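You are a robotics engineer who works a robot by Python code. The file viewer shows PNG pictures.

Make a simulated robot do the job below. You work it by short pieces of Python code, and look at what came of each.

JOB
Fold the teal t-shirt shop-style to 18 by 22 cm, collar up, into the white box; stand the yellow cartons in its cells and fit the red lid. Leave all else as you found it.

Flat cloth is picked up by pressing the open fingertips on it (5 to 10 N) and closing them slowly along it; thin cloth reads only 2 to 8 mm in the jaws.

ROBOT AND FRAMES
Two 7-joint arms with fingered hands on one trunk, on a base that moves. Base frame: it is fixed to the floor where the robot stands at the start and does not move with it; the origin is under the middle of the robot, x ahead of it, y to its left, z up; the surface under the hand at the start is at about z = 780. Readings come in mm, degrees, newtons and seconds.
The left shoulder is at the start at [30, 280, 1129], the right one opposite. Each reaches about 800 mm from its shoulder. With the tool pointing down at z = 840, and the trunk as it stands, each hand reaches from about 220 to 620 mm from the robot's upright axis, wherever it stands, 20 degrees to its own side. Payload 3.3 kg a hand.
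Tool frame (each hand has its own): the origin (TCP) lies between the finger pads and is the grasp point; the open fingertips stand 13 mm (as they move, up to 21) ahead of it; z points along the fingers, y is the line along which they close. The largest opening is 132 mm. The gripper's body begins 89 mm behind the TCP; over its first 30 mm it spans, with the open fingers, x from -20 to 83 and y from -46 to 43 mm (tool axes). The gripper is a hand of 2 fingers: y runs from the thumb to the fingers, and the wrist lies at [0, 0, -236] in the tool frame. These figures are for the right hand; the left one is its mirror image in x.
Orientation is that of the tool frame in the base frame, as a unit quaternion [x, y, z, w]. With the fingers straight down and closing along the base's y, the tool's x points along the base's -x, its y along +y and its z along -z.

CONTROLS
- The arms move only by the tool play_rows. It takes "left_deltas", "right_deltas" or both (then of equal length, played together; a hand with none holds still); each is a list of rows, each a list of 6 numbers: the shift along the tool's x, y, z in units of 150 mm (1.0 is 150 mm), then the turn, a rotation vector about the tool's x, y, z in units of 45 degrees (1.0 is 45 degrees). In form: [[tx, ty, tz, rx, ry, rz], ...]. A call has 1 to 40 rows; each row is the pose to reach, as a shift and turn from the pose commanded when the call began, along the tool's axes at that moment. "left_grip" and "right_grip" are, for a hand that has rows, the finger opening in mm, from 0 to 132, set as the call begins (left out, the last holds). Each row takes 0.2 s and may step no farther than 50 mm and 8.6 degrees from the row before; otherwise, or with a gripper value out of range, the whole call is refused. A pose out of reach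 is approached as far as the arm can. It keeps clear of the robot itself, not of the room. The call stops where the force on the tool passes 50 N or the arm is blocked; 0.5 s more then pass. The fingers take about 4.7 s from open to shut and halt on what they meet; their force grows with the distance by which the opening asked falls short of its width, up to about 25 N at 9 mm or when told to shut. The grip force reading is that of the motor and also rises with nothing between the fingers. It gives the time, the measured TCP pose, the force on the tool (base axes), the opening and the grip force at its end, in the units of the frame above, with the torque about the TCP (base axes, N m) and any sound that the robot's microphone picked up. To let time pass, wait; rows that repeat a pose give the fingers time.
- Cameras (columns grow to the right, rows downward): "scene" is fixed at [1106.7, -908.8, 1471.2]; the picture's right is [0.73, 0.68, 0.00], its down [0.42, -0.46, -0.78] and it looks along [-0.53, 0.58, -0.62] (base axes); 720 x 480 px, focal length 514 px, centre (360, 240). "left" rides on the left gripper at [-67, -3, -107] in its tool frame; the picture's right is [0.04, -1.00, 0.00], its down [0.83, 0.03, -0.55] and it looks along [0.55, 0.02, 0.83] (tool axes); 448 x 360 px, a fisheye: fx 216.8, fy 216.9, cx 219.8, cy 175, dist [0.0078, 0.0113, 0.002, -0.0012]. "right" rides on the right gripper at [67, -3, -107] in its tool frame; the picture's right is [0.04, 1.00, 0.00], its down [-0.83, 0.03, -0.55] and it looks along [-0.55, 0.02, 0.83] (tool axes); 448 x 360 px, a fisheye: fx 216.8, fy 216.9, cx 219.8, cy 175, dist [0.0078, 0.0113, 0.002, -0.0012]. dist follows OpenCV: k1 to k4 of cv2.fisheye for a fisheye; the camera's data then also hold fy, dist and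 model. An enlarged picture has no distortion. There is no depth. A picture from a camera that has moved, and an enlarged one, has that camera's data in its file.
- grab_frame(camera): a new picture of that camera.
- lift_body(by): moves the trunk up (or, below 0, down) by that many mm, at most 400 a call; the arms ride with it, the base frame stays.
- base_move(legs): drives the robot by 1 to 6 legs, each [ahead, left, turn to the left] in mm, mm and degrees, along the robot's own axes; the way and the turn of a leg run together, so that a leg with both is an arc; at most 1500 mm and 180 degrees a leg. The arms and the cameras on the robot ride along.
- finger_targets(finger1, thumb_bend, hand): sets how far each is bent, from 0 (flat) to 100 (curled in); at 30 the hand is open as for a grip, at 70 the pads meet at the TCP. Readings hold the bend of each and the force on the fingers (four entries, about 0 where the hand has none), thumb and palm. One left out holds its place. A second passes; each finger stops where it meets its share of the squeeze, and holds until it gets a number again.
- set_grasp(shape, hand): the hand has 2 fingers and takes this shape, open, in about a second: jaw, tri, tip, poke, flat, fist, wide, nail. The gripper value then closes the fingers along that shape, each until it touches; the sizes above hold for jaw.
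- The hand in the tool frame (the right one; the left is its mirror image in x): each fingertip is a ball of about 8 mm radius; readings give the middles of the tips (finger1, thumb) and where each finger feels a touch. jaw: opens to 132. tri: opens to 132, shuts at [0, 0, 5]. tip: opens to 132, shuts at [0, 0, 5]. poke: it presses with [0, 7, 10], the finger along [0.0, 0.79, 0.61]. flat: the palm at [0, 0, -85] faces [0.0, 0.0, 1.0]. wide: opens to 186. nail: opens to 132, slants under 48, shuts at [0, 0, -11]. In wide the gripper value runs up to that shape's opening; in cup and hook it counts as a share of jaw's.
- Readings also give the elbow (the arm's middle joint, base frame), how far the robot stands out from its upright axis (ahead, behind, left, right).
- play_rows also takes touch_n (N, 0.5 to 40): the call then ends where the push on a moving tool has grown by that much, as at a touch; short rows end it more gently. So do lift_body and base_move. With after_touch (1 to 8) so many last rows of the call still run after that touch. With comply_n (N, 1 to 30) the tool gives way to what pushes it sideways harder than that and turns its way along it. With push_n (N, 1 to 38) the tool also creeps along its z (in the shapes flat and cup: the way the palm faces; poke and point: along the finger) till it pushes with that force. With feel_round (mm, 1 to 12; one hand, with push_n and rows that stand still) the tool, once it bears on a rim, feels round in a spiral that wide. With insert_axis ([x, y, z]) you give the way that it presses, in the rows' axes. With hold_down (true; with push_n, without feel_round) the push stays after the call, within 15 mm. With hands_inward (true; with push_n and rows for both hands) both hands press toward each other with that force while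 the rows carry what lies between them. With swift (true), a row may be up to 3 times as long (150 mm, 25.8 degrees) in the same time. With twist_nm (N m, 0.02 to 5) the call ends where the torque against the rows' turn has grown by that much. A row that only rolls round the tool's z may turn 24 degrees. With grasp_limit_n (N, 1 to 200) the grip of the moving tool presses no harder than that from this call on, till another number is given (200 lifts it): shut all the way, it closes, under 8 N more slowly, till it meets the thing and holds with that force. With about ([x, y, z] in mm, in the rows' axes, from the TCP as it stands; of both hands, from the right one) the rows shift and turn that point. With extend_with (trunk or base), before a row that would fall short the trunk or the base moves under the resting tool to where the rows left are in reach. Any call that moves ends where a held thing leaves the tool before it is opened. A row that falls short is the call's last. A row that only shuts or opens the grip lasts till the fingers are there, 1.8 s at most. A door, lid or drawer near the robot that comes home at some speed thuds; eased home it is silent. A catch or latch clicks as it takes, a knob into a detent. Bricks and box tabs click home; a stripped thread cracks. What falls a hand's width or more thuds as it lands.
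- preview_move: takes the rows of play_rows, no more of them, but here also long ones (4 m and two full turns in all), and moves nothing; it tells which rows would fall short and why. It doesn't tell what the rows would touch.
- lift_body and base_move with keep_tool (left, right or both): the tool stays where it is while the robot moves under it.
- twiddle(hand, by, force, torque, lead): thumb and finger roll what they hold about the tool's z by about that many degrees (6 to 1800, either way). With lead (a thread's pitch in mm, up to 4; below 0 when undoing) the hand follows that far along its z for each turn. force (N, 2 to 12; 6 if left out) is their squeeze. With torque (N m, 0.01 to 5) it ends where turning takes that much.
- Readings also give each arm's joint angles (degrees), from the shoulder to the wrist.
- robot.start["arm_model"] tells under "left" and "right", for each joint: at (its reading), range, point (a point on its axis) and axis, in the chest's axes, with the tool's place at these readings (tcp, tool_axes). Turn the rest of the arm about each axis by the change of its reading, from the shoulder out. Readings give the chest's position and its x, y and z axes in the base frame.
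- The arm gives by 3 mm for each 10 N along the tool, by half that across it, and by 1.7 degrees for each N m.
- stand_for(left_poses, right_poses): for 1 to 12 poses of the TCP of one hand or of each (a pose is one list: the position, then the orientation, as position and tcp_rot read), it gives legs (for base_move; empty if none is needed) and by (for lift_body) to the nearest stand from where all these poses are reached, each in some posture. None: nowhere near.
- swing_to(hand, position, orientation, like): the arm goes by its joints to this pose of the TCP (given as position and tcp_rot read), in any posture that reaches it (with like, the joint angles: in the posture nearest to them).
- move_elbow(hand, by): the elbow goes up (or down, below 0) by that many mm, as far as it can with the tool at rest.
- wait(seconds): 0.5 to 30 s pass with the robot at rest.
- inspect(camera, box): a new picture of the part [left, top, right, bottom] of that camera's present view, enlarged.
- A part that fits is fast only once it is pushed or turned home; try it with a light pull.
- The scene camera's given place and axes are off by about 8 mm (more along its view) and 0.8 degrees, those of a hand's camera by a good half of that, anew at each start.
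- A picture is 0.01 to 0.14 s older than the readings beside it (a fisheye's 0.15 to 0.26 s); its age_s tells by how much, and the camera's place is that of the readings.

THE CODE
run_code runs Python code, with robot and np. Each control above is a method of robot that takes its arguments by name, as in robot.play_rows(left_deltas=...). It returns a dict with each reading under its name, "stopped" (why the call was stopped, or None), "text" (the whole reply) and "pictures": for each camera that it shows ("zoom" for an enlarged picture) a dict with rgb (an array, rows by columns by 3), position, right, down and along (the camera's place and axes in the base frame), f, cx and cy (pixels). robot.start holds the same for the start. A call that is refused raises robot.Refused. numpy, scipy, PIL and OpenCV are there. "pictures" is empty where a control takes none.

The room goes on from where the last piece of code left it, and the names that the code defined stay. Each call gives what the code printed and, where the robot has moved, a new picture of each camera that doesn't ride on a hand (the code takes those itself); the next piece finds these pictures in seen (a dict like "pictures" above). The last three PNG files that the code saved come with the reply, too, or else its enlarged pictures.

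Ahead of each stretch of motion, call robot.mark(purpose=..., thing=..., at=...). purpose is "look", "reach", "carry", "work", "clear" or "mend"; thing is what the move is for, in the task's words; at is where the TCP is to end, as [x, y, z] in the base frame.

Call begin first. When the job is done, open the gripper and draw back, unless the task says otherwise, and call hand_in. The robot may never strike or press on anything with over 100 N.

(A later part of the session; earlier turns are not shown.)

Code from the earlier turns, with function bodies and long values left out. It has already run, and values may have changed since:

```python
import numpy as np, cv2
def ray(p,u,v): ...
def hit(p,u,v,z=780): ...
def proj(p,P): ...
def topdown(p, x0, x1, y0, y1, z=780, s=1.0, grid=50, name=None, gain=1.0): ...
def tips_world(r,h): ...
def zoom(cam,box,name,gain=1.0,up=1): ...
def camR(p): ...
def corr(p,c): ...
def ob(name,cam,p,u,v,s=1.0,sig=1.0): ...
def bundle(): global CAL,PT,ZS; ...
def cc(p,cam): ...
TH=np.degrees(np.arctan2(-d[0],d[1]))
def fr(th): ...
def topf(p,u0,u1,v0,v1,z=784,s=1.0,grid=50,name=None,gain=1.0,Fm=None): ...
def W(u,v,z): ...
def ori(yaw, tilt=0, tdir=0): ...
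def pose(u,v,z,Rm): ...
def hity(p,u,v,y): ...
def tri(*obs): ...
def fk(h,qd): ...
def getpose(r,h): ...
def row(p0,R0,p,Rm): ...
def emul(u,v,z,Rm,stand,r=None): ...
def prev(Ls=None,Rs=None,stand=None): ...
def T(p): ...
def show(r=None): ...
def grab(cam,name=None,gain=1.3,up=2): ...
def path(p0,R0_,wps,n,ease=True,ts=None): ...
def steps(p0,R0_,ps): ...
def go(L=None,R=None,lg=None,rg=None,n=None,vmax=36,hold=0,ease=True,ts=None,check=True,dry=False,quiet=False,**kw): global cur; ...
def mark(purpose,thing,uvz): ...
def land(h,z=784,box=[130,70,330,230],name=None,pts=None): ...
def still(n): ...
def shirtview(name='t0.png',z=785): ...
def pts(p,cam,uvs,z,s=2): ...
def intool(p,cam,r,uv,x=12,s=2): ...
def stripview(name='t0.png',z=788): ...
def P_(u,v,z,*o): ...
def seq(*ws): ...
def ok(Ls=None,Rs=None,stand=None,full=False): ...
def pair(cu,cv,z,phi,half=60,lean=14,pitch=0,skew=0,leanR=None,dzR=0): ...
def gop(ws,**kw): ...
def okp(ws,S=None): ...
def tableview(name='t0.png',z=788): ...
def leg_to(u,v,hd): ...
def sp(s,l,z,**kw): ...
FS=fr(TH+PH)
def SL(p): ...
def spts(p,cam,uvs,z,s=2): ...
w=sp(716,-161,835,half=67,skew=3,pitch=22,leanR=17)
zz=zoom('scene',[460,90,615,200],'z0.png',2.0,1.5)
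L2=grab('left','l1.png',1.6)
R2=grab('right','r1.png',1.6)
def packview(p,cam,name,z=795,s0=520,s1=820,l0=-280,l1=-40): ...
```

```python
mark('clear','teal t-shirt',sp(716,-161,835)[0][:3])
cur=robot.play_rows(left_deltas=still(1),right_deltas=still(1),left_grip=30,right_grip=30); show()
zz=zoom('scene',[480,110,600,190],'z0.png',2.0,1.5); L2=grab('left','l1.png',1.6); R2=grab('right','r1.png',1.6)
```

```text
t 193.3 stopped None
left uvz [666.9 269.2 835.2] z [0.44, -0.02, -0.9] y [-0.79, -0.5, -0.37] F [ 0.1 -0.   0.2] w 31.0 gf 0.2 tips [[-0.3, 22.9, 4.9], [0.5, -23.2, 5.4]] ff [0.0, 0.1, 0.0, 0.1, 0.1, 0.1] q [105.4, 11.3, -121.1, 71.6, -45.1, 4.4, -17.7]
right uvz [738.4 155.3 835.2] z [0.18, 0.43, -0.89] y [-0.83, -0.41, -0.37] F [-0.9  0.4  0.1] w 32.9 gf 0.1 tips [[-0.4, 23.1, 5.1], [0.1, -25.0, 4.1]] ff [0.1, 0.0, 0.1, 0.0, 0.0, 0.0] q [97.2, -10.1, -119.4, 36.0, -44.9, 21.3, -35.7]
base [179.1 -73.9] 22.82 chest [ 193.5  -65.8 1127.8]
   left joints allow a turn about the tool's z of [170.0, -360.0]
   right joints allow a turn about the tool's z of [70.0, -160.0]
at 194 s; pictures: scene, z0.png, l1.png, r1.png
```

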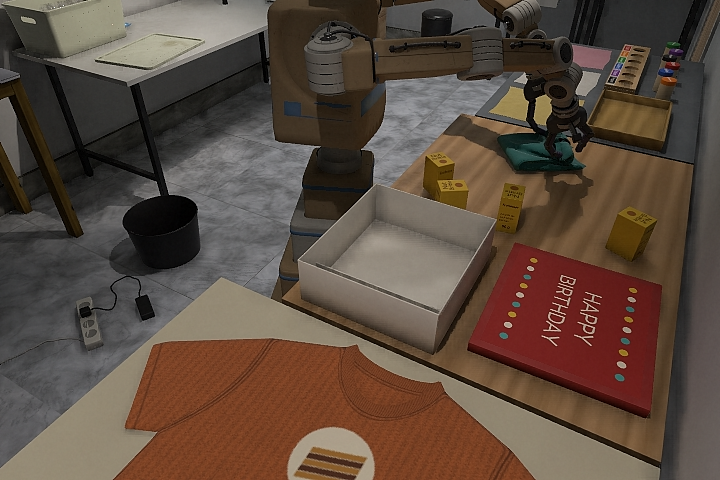

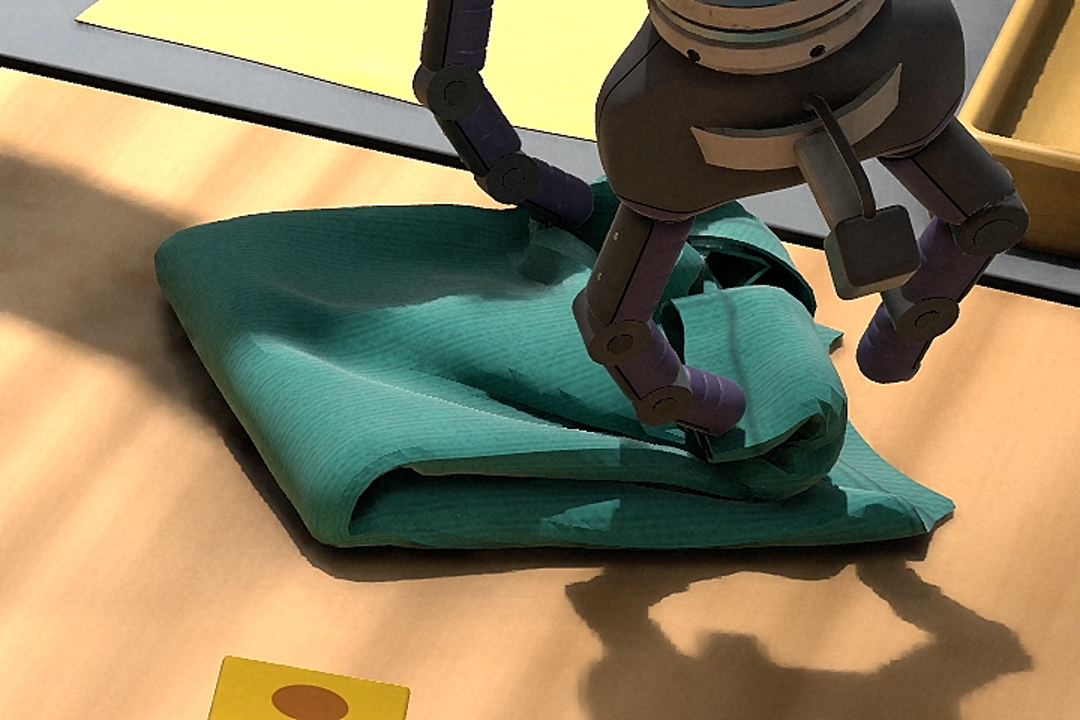

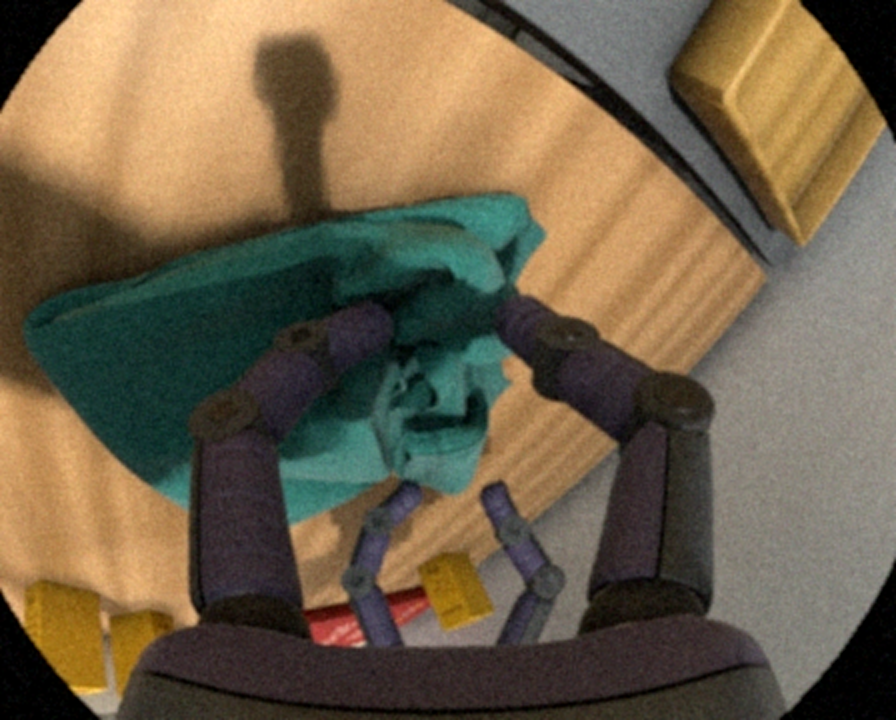

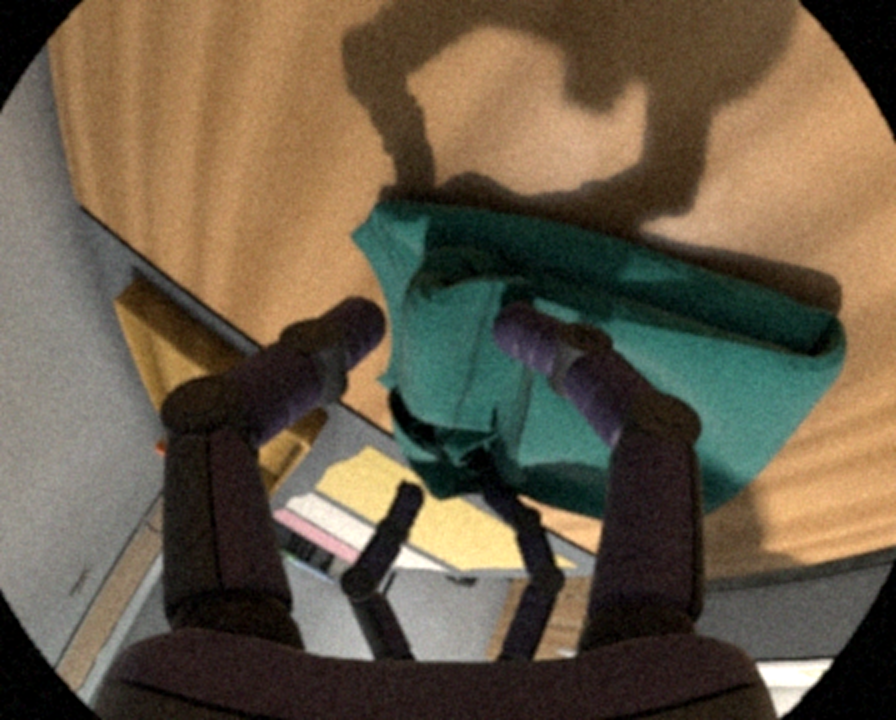

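```python
zz1=zoom('left',[140,90,290,260],'z1.png',1.8,2); zz2=zoom('right',[170,90,320,260],'z2.png',2.0,2)
print([SL(t) for t in tips_world(cur,'left')],[SL(t) for t in tips_world(cur,'right')])
print(SL(tri((cc(R2,'right'),497/2,408/2),(cc(zz,'scene'),672/1.5,300/1.5))[0]))
```

```text
[array([693.6, -96. , 822.3]), array([736.5, -94.8, 839. ])] [array([ 699.6, -225.4,  822.3]), array([ 743.9, -228.7,  840.8])]
[ 699.4 -180.1  827. ]
at 194 s; pictures: z1.png, z2.png
```

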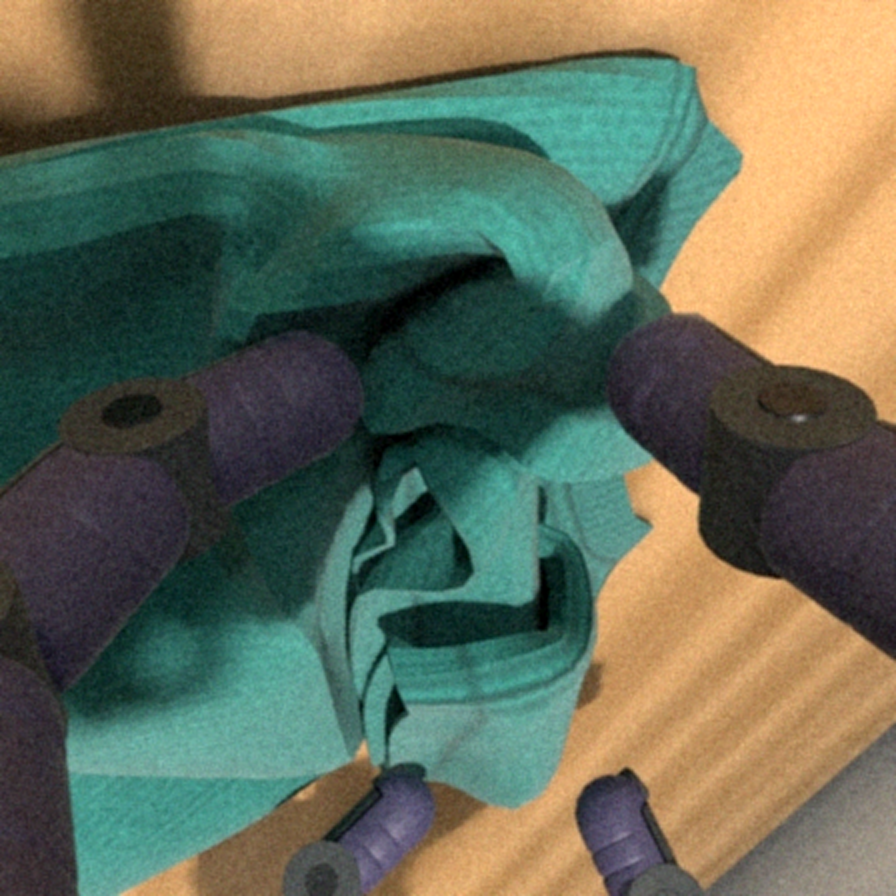

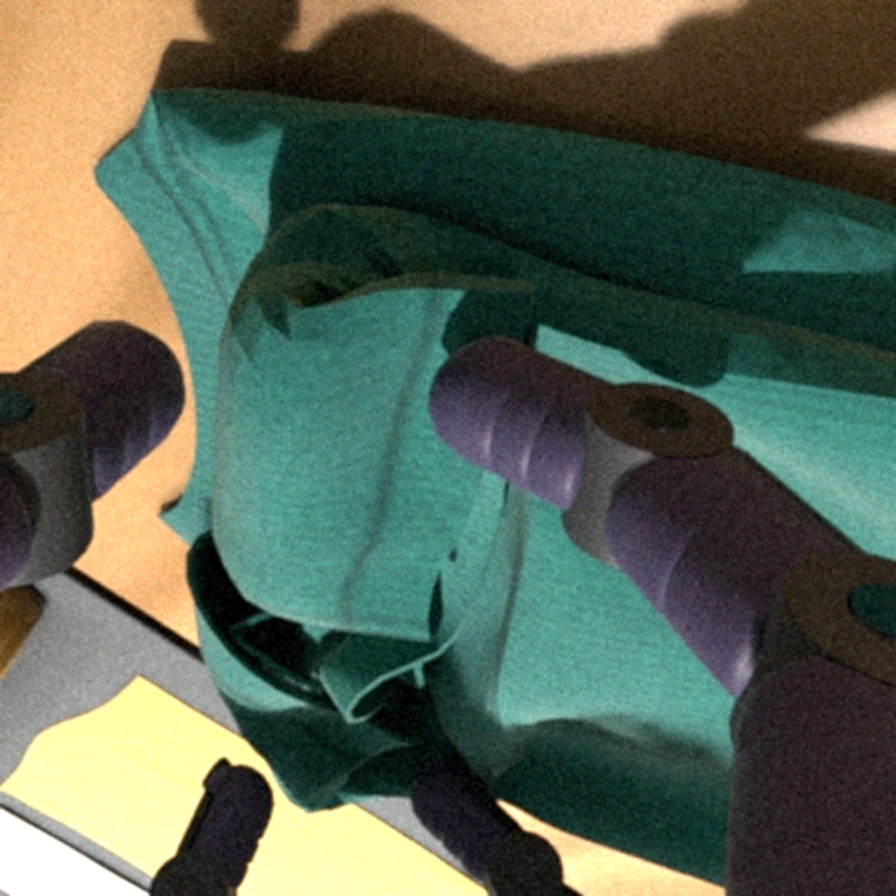

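```python
def tipw(ws,off=(0,23,5)):
    out=[]
    for u,v,z,Rm in ws:
        p=T(W(u,v,z)-Rm@np.array(off)); out.append((p[0],p[1],p[2],Rm))
    return out
ws=[tipw(sp(680,-162,826,half=52,pitch=22,lean=16,leanR=18)),tipw(sp(682,-162,820,half=44,pitch=22,lean=16,leanR=18)),
    tipw(sp(735,-162,818,half=46,pitch=31,lean=16,leanR=20)),tipw(sp(795,-162,814,half=52,pitch=42,lean=16,leanR=21)),tipw(sp(790,-162,850,half=56,pitch=42,lean=16,leanR=21))]
mark('work','teal t-shirt',ws[3][0][:3])
gop(ws,n=18,ts=[0,0.13,0.22,0.52,0.85,1],ease=False)
zz=zoom('scene',[480,110,600,190],'z0.png',2.0,1.5); L2=grab('left','l1.png',1.6); R2=grab('right','r1.png',1.6)
```

```text
NOT MOVED: right hand would fall short: row 15, 16 (row 15: joint 3 at its end (1 is at the shoulder); short by 7.0 mm and 1.0 degrees; another posture of the arm reaches the last pose; with extend_with the robot looks for a place from which the rows are in reach)
left fingertips at the last pose, as now bent (base frame): [[647.0, 465.0, 850.0], [669.0, 493.0, 881.0]]
right fingertips at the last pose, as now bent (base frame): [[724.0, 384.0, 850.0], [753.0, 403.0, 882.0]]
Traceback (most recent call last):
  File "code84", line 10, in <module>
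    gop(ws,n=18,ts=[0,0.13,0.22,0.52,0.85,1],ease=False)
    ~~~^^^^^^^^^^^^^^^^^^^^^^^^^^^^^^^^^^^^^^^^^^^^^^^^^
  File "code72", line 8, in gop
    def gop(ws,**kw): return go(L=[w[0] for w in ws],R=[w[1] for w in ws],**kw)
                             ~~^^^^^^^^^^^^^^^^^^^^^^^^^^^^^^^^^^^^^^^^^^^^^^^^
  File "code18", line 37, in go
    print('NOT MOVED:',pv['text']); raise RuntimeError('reach')
                                    ^^^^^^^^^^^^^^^^^^^^^^^^^^^
RuntimeError: reach
at 194 s; pictures: scene
```

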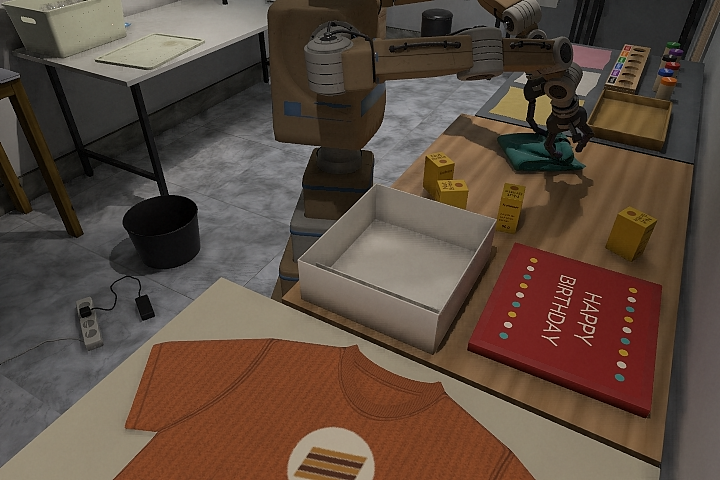

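```python
ws=[tipw(sp(680,-162,826,half=52,pitch=22,lean=16,leanR=18)),tipw(sp(682,-162,820,half=44,pitch=23,lean=16,leanR=18)),
    tipw(sp(735,-162,818,half=46,pitch=33,lean=16,leanR=20)),tipw(sp(788,-162,815,half=52,pitch=45,lean=16,leanR=20)),tipw(sp(778,-162,852,half=56,pitch=42,lean=16,leanR=20))]
mark('work','teal t-shirt',ws[3][0][:3])
gop(ws,n=18,ts=[0,0.13,0.22,0.52,0.85,1],ease=False)
zz=zoom('scene',[480,110,600,190],'z0.png',2.0,1.5); L2=grab('left','l1.png',1.6); R2=grab('right','r1.png',1.6)
```

```text
rows 18
t 197.9 stopped None
left uvz [739.8 300.7 870.6] z [0.7, 0.11, -0.7] y [-0.59, -0.46, -0.66] F [-0.4  0.4  0.3] w 30.4 gf 0.1 tips [[-0.3, 22.9, 4.9], [0.5, -23.2, 5.4]] ff [0.0, 0.0, 0.2, 0.0, 0.1, 0.1] q [103.0, 11.3, -120.6, 68.8, -35.1, -13.9, -22.7]
right uvz [798.2 196.2 870.2] z [0.42, 0.6, -0.69] y [-0.71, -0.26, -0.66] F [-0.9  0.7 -0.5] w 31.6 gf 0.1 tips [[-0.4, 23.1, 5.1], [0.4, -23.8, 3.8]] ff [0.0, 0.0, 0.0, 0.0, 0.0, 0.0] q [94.6, -5.9, -115.2, 40.0, -29.8, 2.7, -38.6]
base [179.1 -73.9] 22.82 chest [ 193.7  -65.9 1125.8]
   left joints allow a turn about the tool's z of [170.0, -340.0]
   right joints allow a turn about the tool's z of [280.0, -160.0]
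at 198 s; pictures: scene, z0.png, l1.png, r1.png
```

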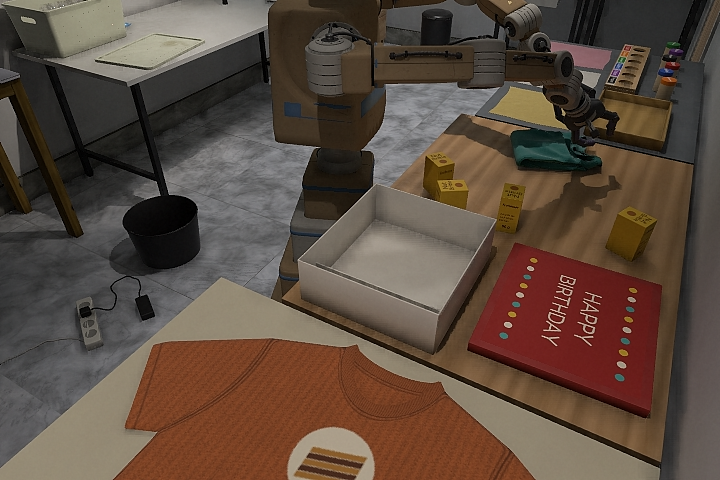

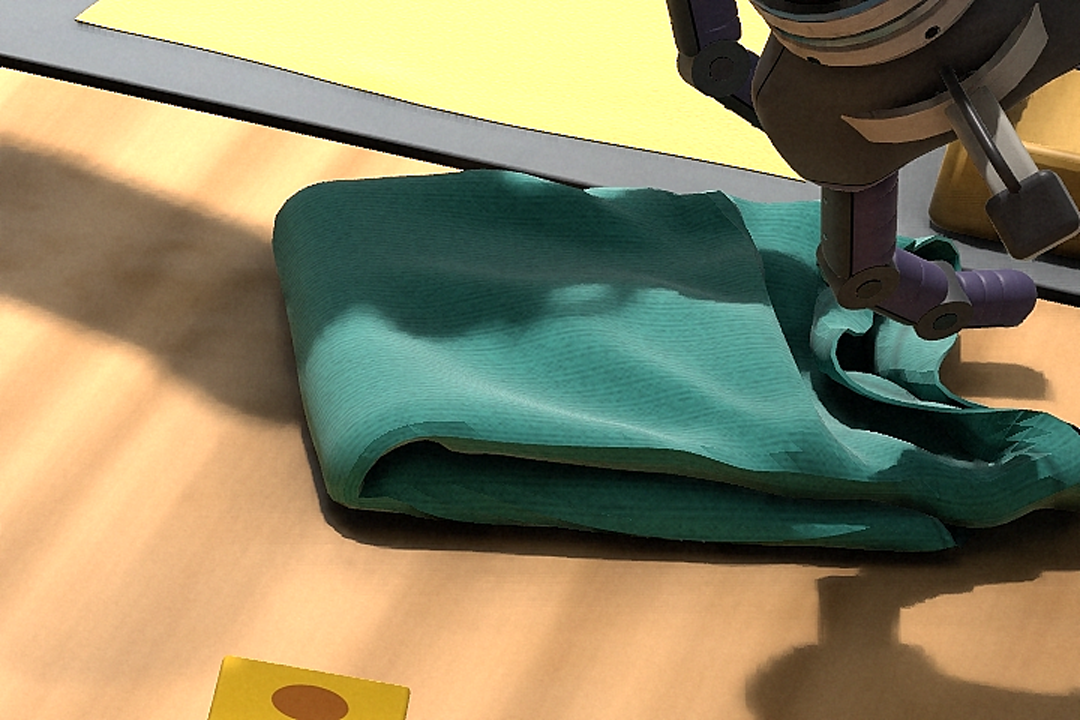

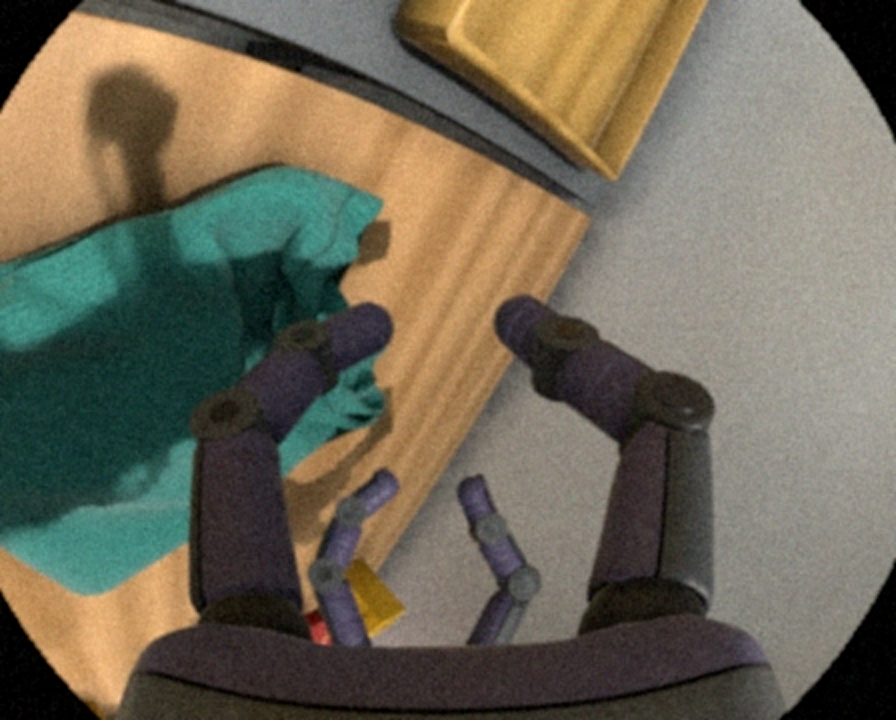

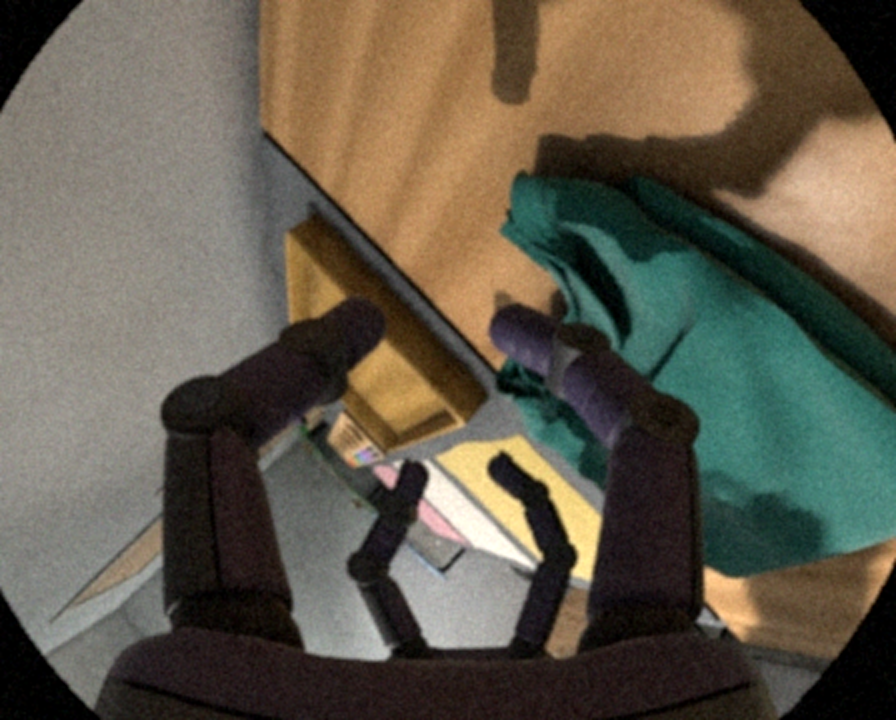

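```python
zs=zoom('scene',[490,100,630,195],'s.png',gain=1.5)
pl=grab('left','l.png',gain=1.6); pr=grab('right','r.png',gain=1.6)
show()
```

```text
t 197.9 stopped None
left uvz [739.8 300.7 870.6] z [0.7, 0.11, -0.7] y [-0.59, -0.46, -0.66] F [-0.4  0.4  0.3] w 30.4 gf 0.1 tips [[-0.3, 22.9, 4.9], [0.5, -23.2, 5.4]] ff [0.0, 0.0, 0.2, 0.0, 0.1, 0.1] q [103.0, 11.3, -120.6, 68.8, -35.1, -13.9, -22.7]
right uvz [798.2 196.2 870.2] z [0.42, 0.6, -0.69] y [-0.71, -0.26, -0.66] F [-0.9  0.7 -0.5] w 31.6 gf 0.1 tips [[-0.4, 23.1, 5.1], [0.4, -23.8, 3.8]] ff [0.0, 0.0, 0.0, 0.0, 0.0, 0.0] q [94.6, -5.9, -115.2, 40.0, -29.8, 2.7, -38.6]
base [179.1 -73.9] 22.82 chest [ 193.7  -65.9 1125.8]
   left joints allow a turn about the tool's z of [170.0, -340.0]
   right joints allow a turn about the tool's z of [280.0, -160.0]
at 198 s; pictures: s.png, l.png, r.png
```

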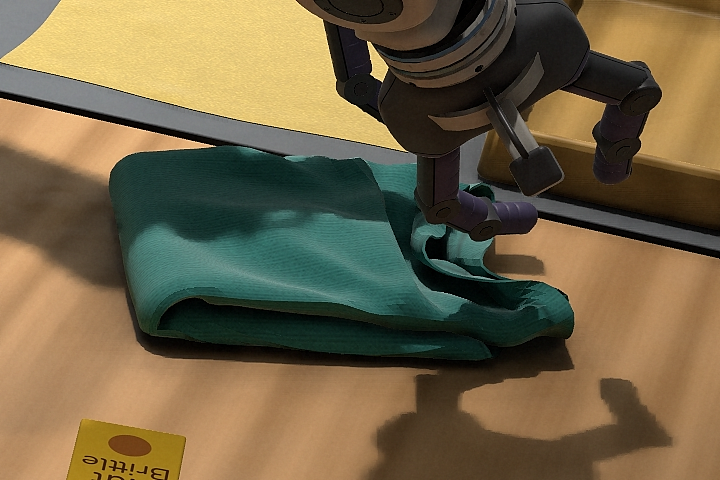

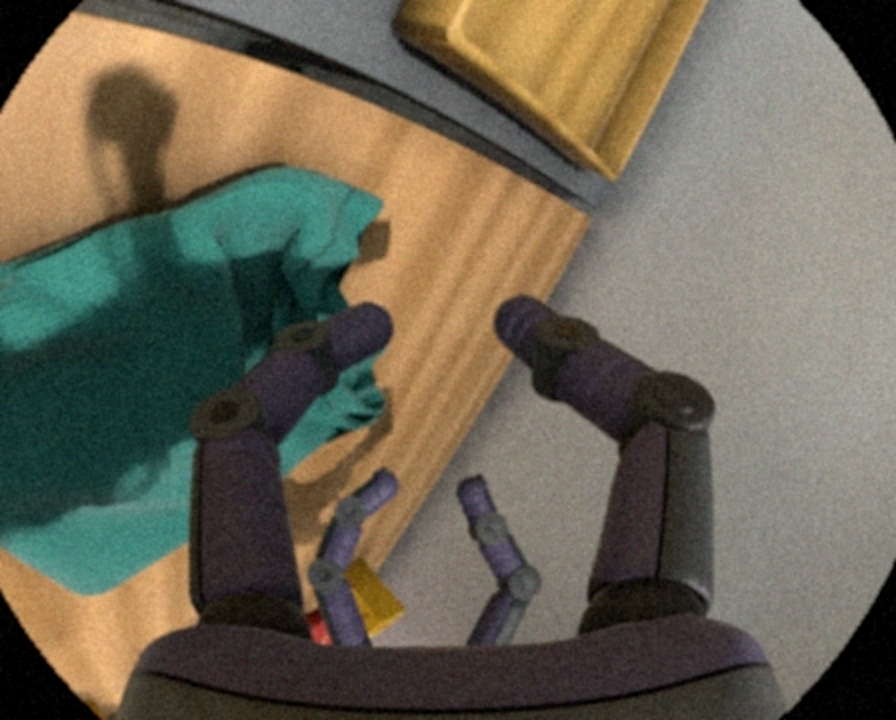

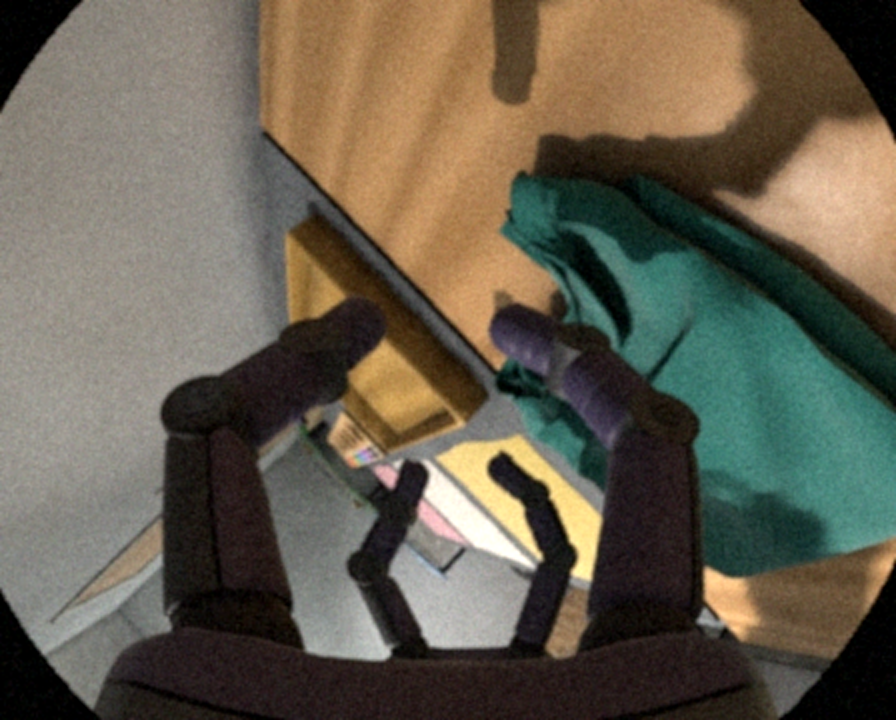

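```python
packview(zs,'scene','s2.png',z=795,s0=560,s1=900,l0=-280,l1=-20)
packview(pl,'left','l2.png',z=795,s0=560,s1=900,l0=-280,l1=-20)
packview(pr,'right','r2.png',z=795,s0=560,s1=900,l0=-280,l1=-20)
print('bottom right edge'); spts(zs,'scene',[(160,338),(300,350),(490,360)],785,s=1)
print('hem'); spts(zs,'scene',[(570,330),(560,290),(490,187)],797,s=1)
print('nose'); spts(zs,'scene',[(140,325),(112,180)],800,s=1)
```

```text
bottom right edge
(160, 338) [ 604.6 -222.4  785. ]
(300, 350) [ 674.3 -234.9  785. ]
(490, 360) [ 769.4 -245.3  785. ]
hem
(570, 330) [ 811.  -235.4  797. ]
(560, 290) [ 821.3 -193.3  797. ]
(490, 187) [825.6 -74.3 797. ]
nose
(140, 325) [ 588.3 -235.1  800. ]
(112, 180) [612.  -71.2 800. ]
at 198 s; pictures: s2.png, l2.png, r2.png
```

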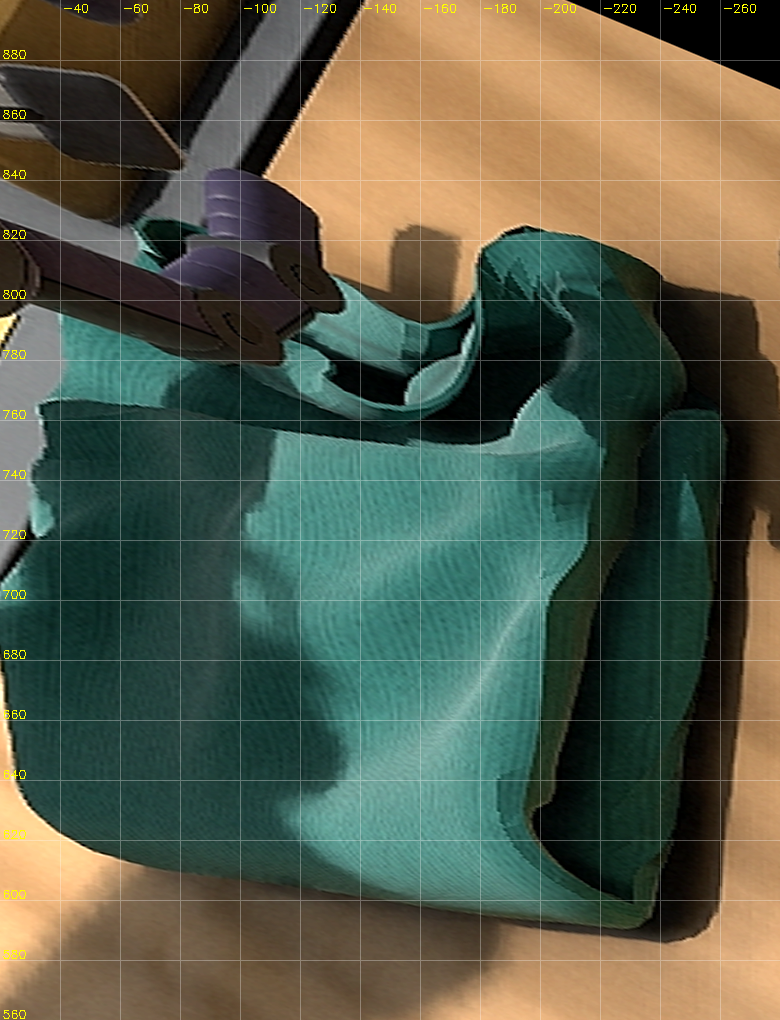

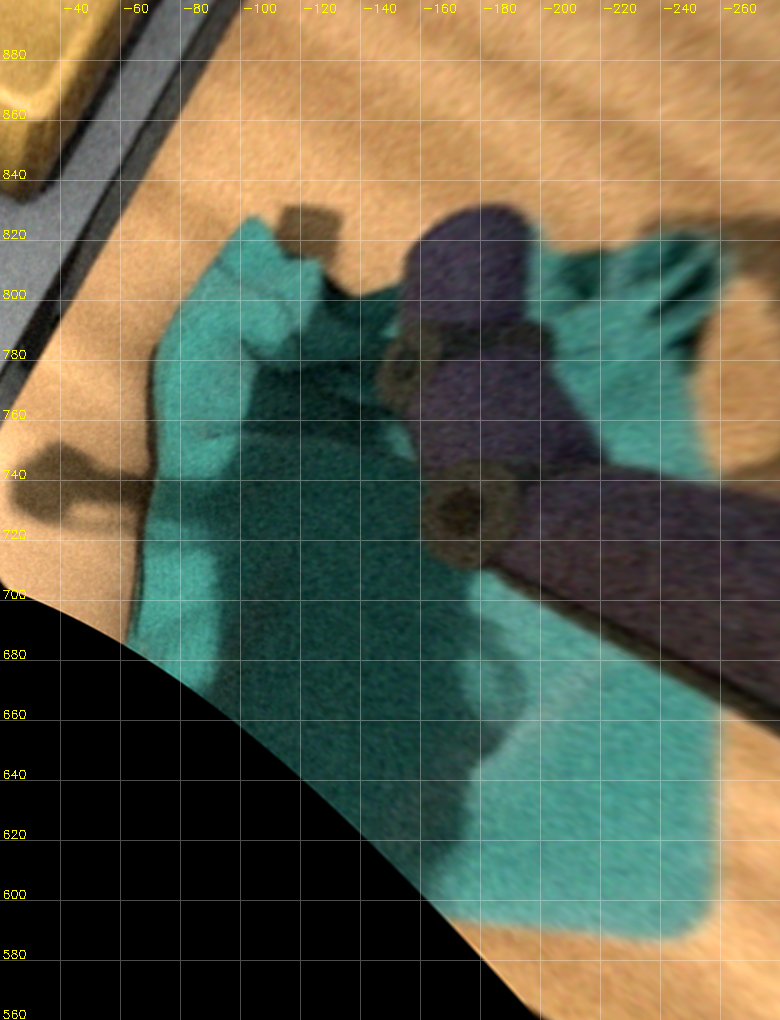

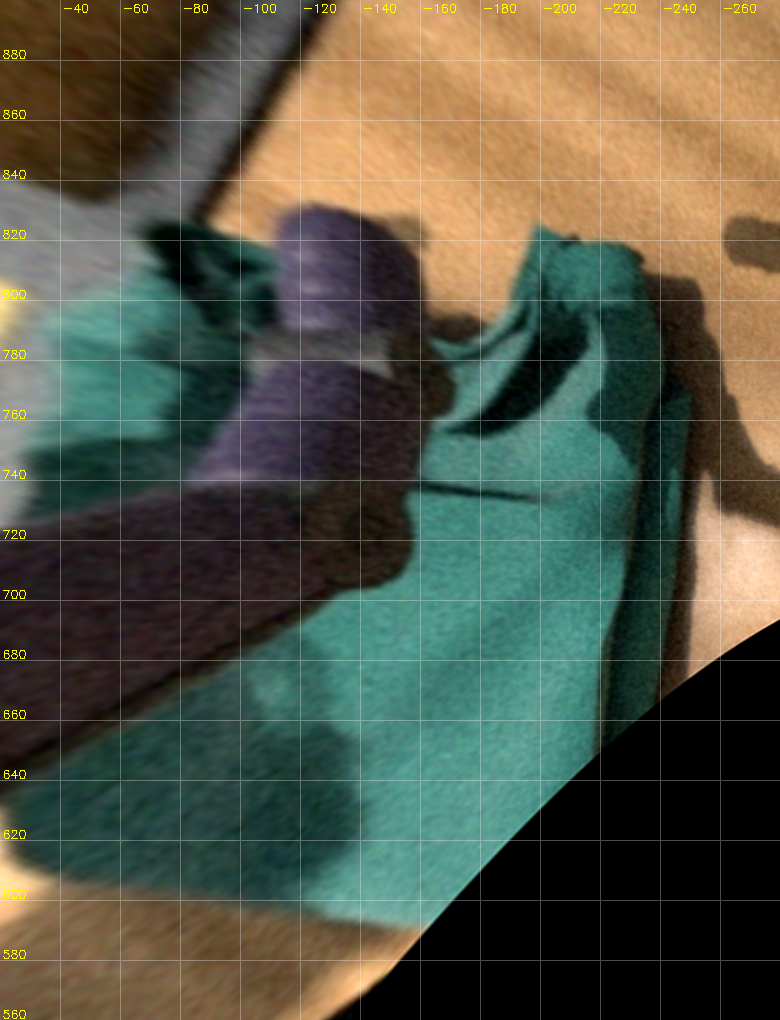

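```python
PH=23.0; FS=fr(TH+PH)
print('bottom right edge'); spts(zs,'scene',[(160,338),(300,350),(490,360)],785,s=1)
z2=zoom('scene',[505,122,575,177],'s.png',gain=2.2,up=1.5)
packview(pl,'left','l2.png',z=795,s0=580,s1=880,l0=-200,l1=40)
packview(pr,'right','r2.png',z=790,s0=580,s1=880,l0=-200,l1=40)
```

```text
bottom right edge
(160, 338) [ 625.9 -152.5  785. ]
(300, 350) [ 696.5 -157.1  785. ]
(490, 360) [ 792.3 -156.6  785. ]
at 198 s; pictures: s.png, l2.png, r2.png
```

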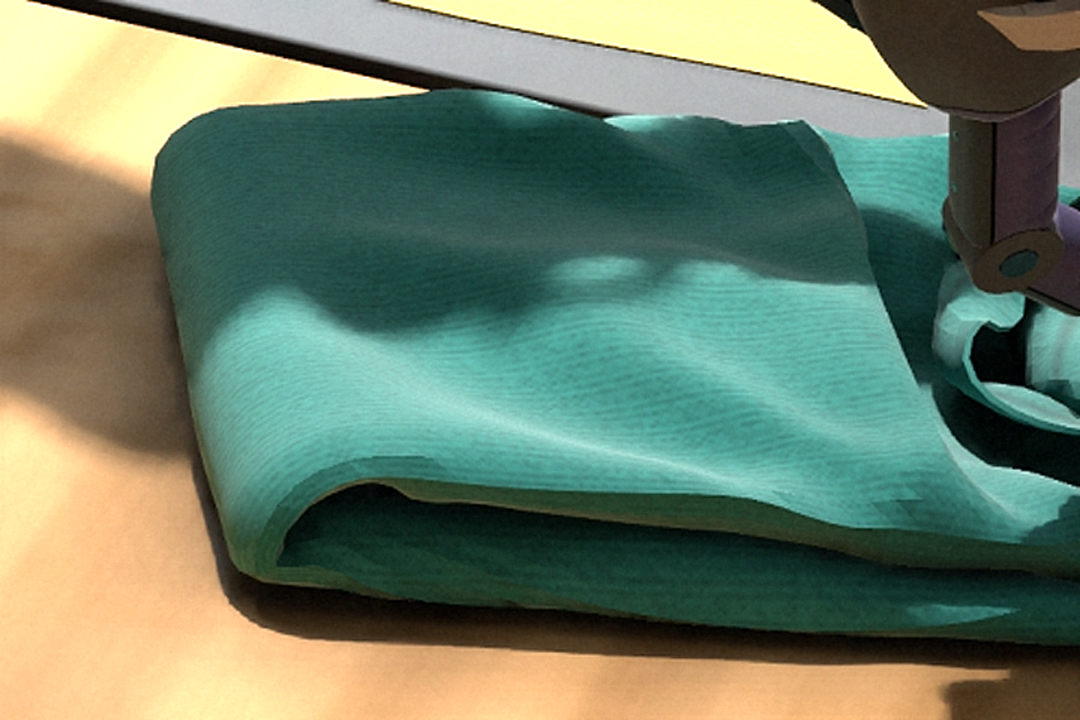

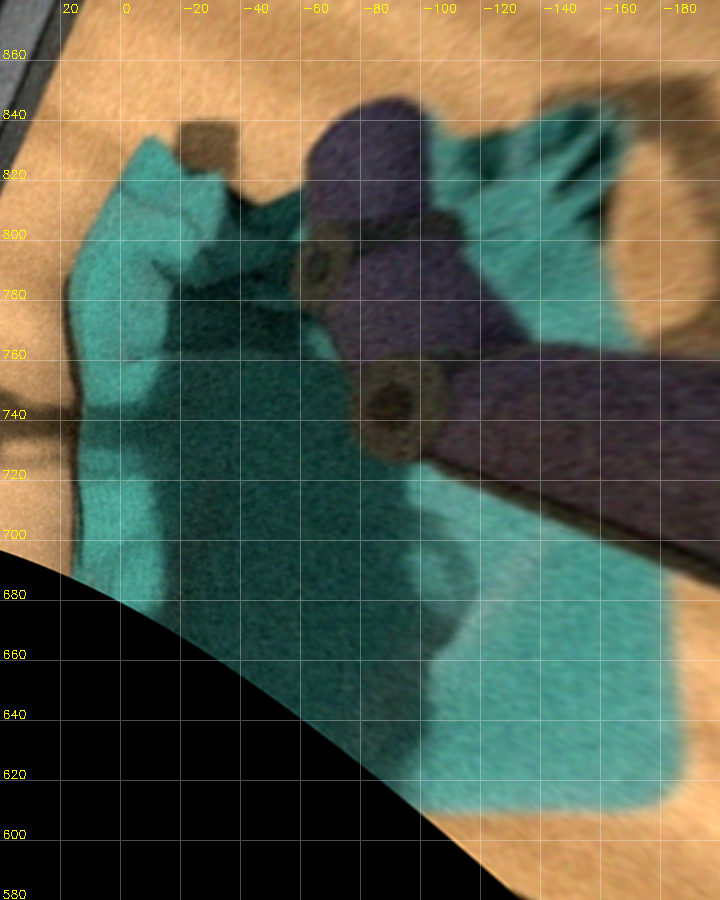

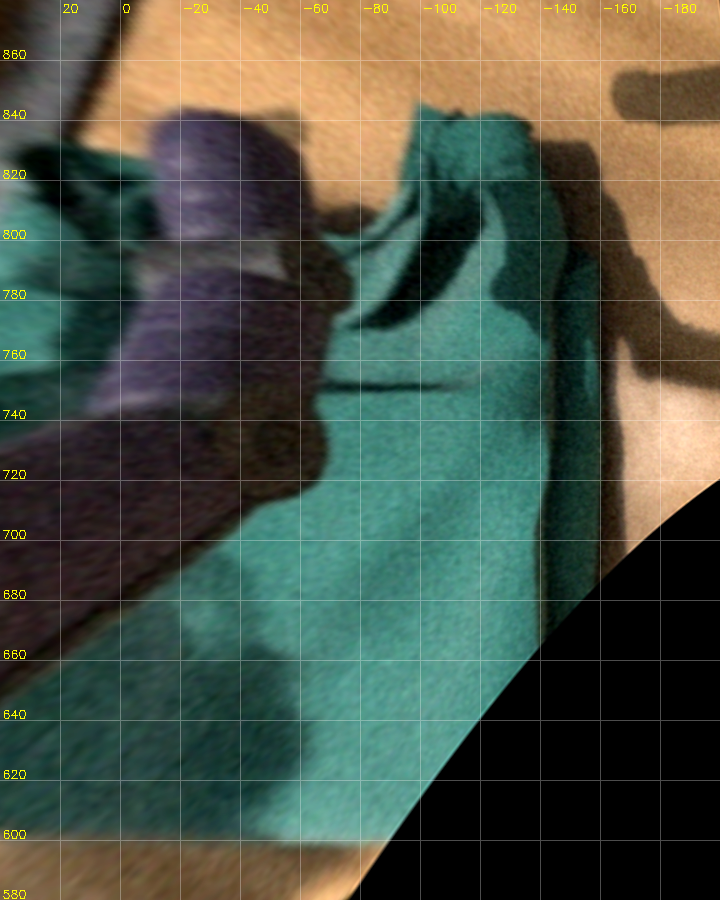

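```python
def side(p,cam,uvs,l,s=1.5):
    q=cc(p,cam)
    for uv in uvs:
        d=SL(ray(q,(uv[0]+.5)/s-.5,(uv[1]+.5)/s-.5)); o=SL(q['position']); t=(l-o[1])/d[1]; print(uv,o+t*d)
print('outer'); side(z2,'scene',[(500,605),(380,598),(300,585),(250,578),(232,555),(250,515),(290,478),(340,460),(400,455),(500,475),(700,492),(850,525),(1000,545)],-153)
print('inner'); side(z2,'scene',[(285,560),(300,515),(370,483),(420,503),(700,530),(900,565)],-153)
print('left side'); side(z2,'scene',[(152,195),(160,150),(215,108),(420,92),(500,92),(610,118),(800,122),(860,138)],5)
for s_,pt,le in ((640,10,10),(640,20,10),(640,25,14),(640,30,14),(655,20,10),(655,30,14)):
    print(s_,pt,le,okp([sp(s_,-71,805,half=62,lean=le,pitch=pt)]))
print(T(W(179.1,-73.9,0)),SL(W(179.1,-73.9,0)))
```

```text
outer
(500, 605) [ 668.7 -153.   784.1]
(380, 598) [ 645.  -153.   784.2]
(300, 585) [ 628.8 -153.   786.1]
(250, 578) [ 618.8 -153.   787.1]
(232, 555) [ 614.3 -153.   792.1]
(250, 515) [ 616.1 -153.   801.3]
(290, 478) [ 622.3 -153.   810.1]
(340, 460) [ 631.2 -153.   814.7]
(400, 455) [ 642.5 -153.   816.5]
(500, 475) [ 662.6 -153.   813.3]
(700, 492) [ 701.7 -153.   811.9]
(850, 525) [ 731.9 -153.   806.3]
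(1000, 545) [ 761.5 -153.   803.7]
inner
(285, 560) [ 624.8 -153.   791.6]
(300, 515) [ 625.8 -153.   801.9]
(370, 483) [ 638.  -153.   809.9]
(420, 503) [ 648.5 -153.   806.1]
(700, 530) [ 703.6 -153.   803.4]
(900, 565) [ 743.6 -153.   798. ]
left side
(152, 195) [616.5   5.  792.8]
(160, 150) [616.3   5.  803.6]
(215, 108) [626.2   5.  814.2]
(420, 92) [668.6   5.  820.2]
(500, 92) [685.3   5.  821.1]
(610, 118) [709.6   5.  816.3]
(800, 122) [749.3   5.  817.5]
(860, 138) [762.6   5.  814.5]
640 10 10 ok
640 20 10 ok
640 25 14 ok
640 30 14 ok
655 20 10 ok
655 30 14 ok
[179.1 -73.9   0. ] [ 136. -138.    0.]
at 198 s; pictures: scene
```

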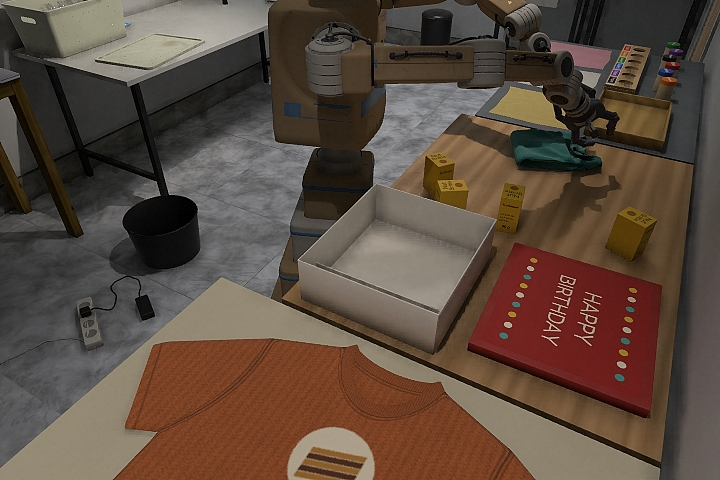

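```python
LC=-71
g=sp(634,LC,842,half=61,lean=10,pitch=14)
print(okp([sp(634,LC,799,half=61,lean=10,pitch=14), sp(618,LC,805,half=61,lean=10,pitch=14), sp(660,LC,930,half=61,lean=10,pitch=14), sp(660,LC,1030,half=61,lean=10,pitch=14)]))
mark('reach','teal t-shirt',sp(634,LC,799,half=0)[0][:3])
gop([sp(715,LC,868,half=61,lean=14,pitch=28),g],lg=37,rg=37)
pl=grab('left','l.png',gain=1.6); pr=grab('right','r.png',gain=1.6)
for h in ('left','right'): print(h,[SL(t).round(1) for t in tips_world(cur,h)])
```

```text
right hand would fall short: row 4 (row 4: the arm would meet the robot's body; short by 62.0 mm and 0.0 
rows 7
t 200.6 stopped None
left uvz [586.9 239.6 842.6] z [0.28, -0.06, -0.96] y [-0.89, -0.4, -0.24] F [0.  0.2 0.2] w 37.0 gf 0.0 tips [[0.0, 27.2, 5.1], [0.1, -27.1, 5.2]] ff [0.0, 0.0, 0.0, 0.0, 0.0, 0.1] q [109.2, 16.1, -116.4, 88.1, -55.1, 6.0, -16.0]
right uvz [635.7 126.9 842. ] z [0.15, 0.25, -0.96] y [-0.9, -0.36, -0.24] F [-0.5  0.3  0. ] w 38.2 gf 0.1 tips [[0.3, 26.9, 4.3], [-0.1, -26.6, 4.3]] ff [0.0, 0.0, 0.0, 0.0, 0.0, 0.1] q [102.3, -7.6, -107.1, 62.9, -63.9, 6.3, -16.1]
base [179.1 -73.9] 22.82 chest [ 192.9  -65.8 1129.1]
   left joints allow a turn about the tool's z of [170.0, -200.0]
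   right joints allow a turn about the tool's z of [210.0, -130.0]
left [array([608.7, -10.1, 831.3]), array([661.4,  -9.2, 844.1])]
right [array([ 609.7, -130.5,  831.4]), array([ 661.6, -131.4,  844.2])]
at 201 s; pictures: scene, l.png, r.png
```

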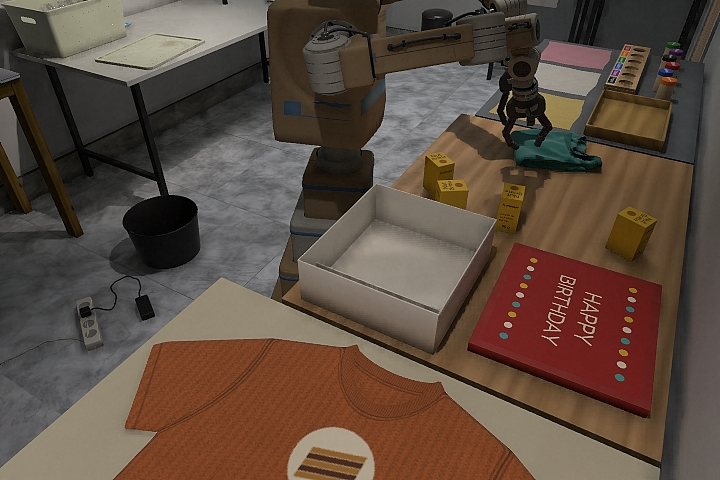

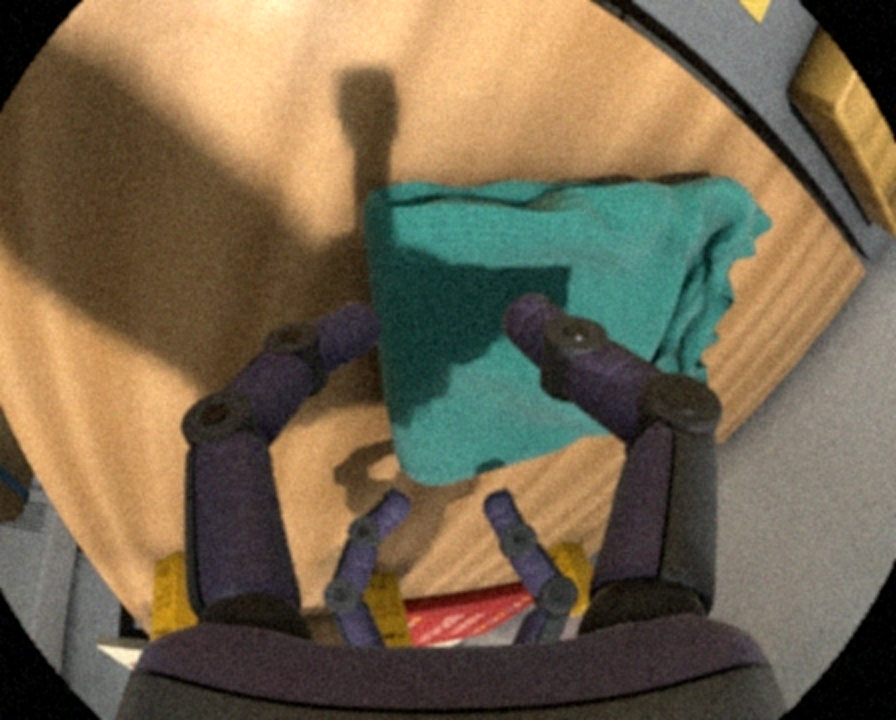

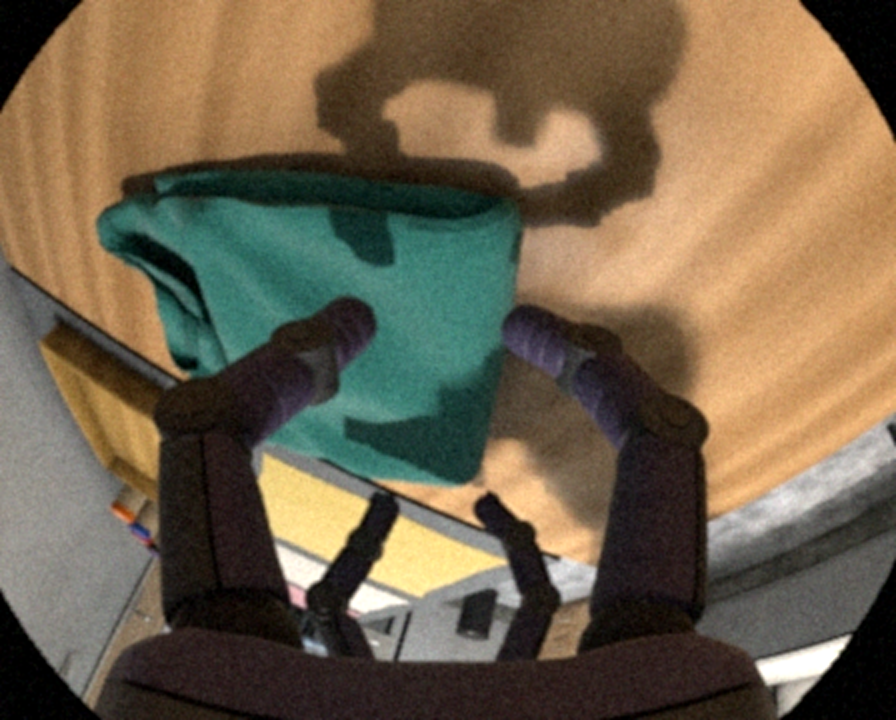

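```python
packview(pl,'left','l2.png',z=795,s0=580,s1=880,l0=-200,l1=40)
packview(pr,'right','r2.png',z=795,s0=580,s1=880,l0=-200,l1=40)
zs=zoom('scene',[490,100,630,195],'s.png',gain=1.8)
```

```text
at 201 s; pictures: l2.png, r2.png, s.png
```

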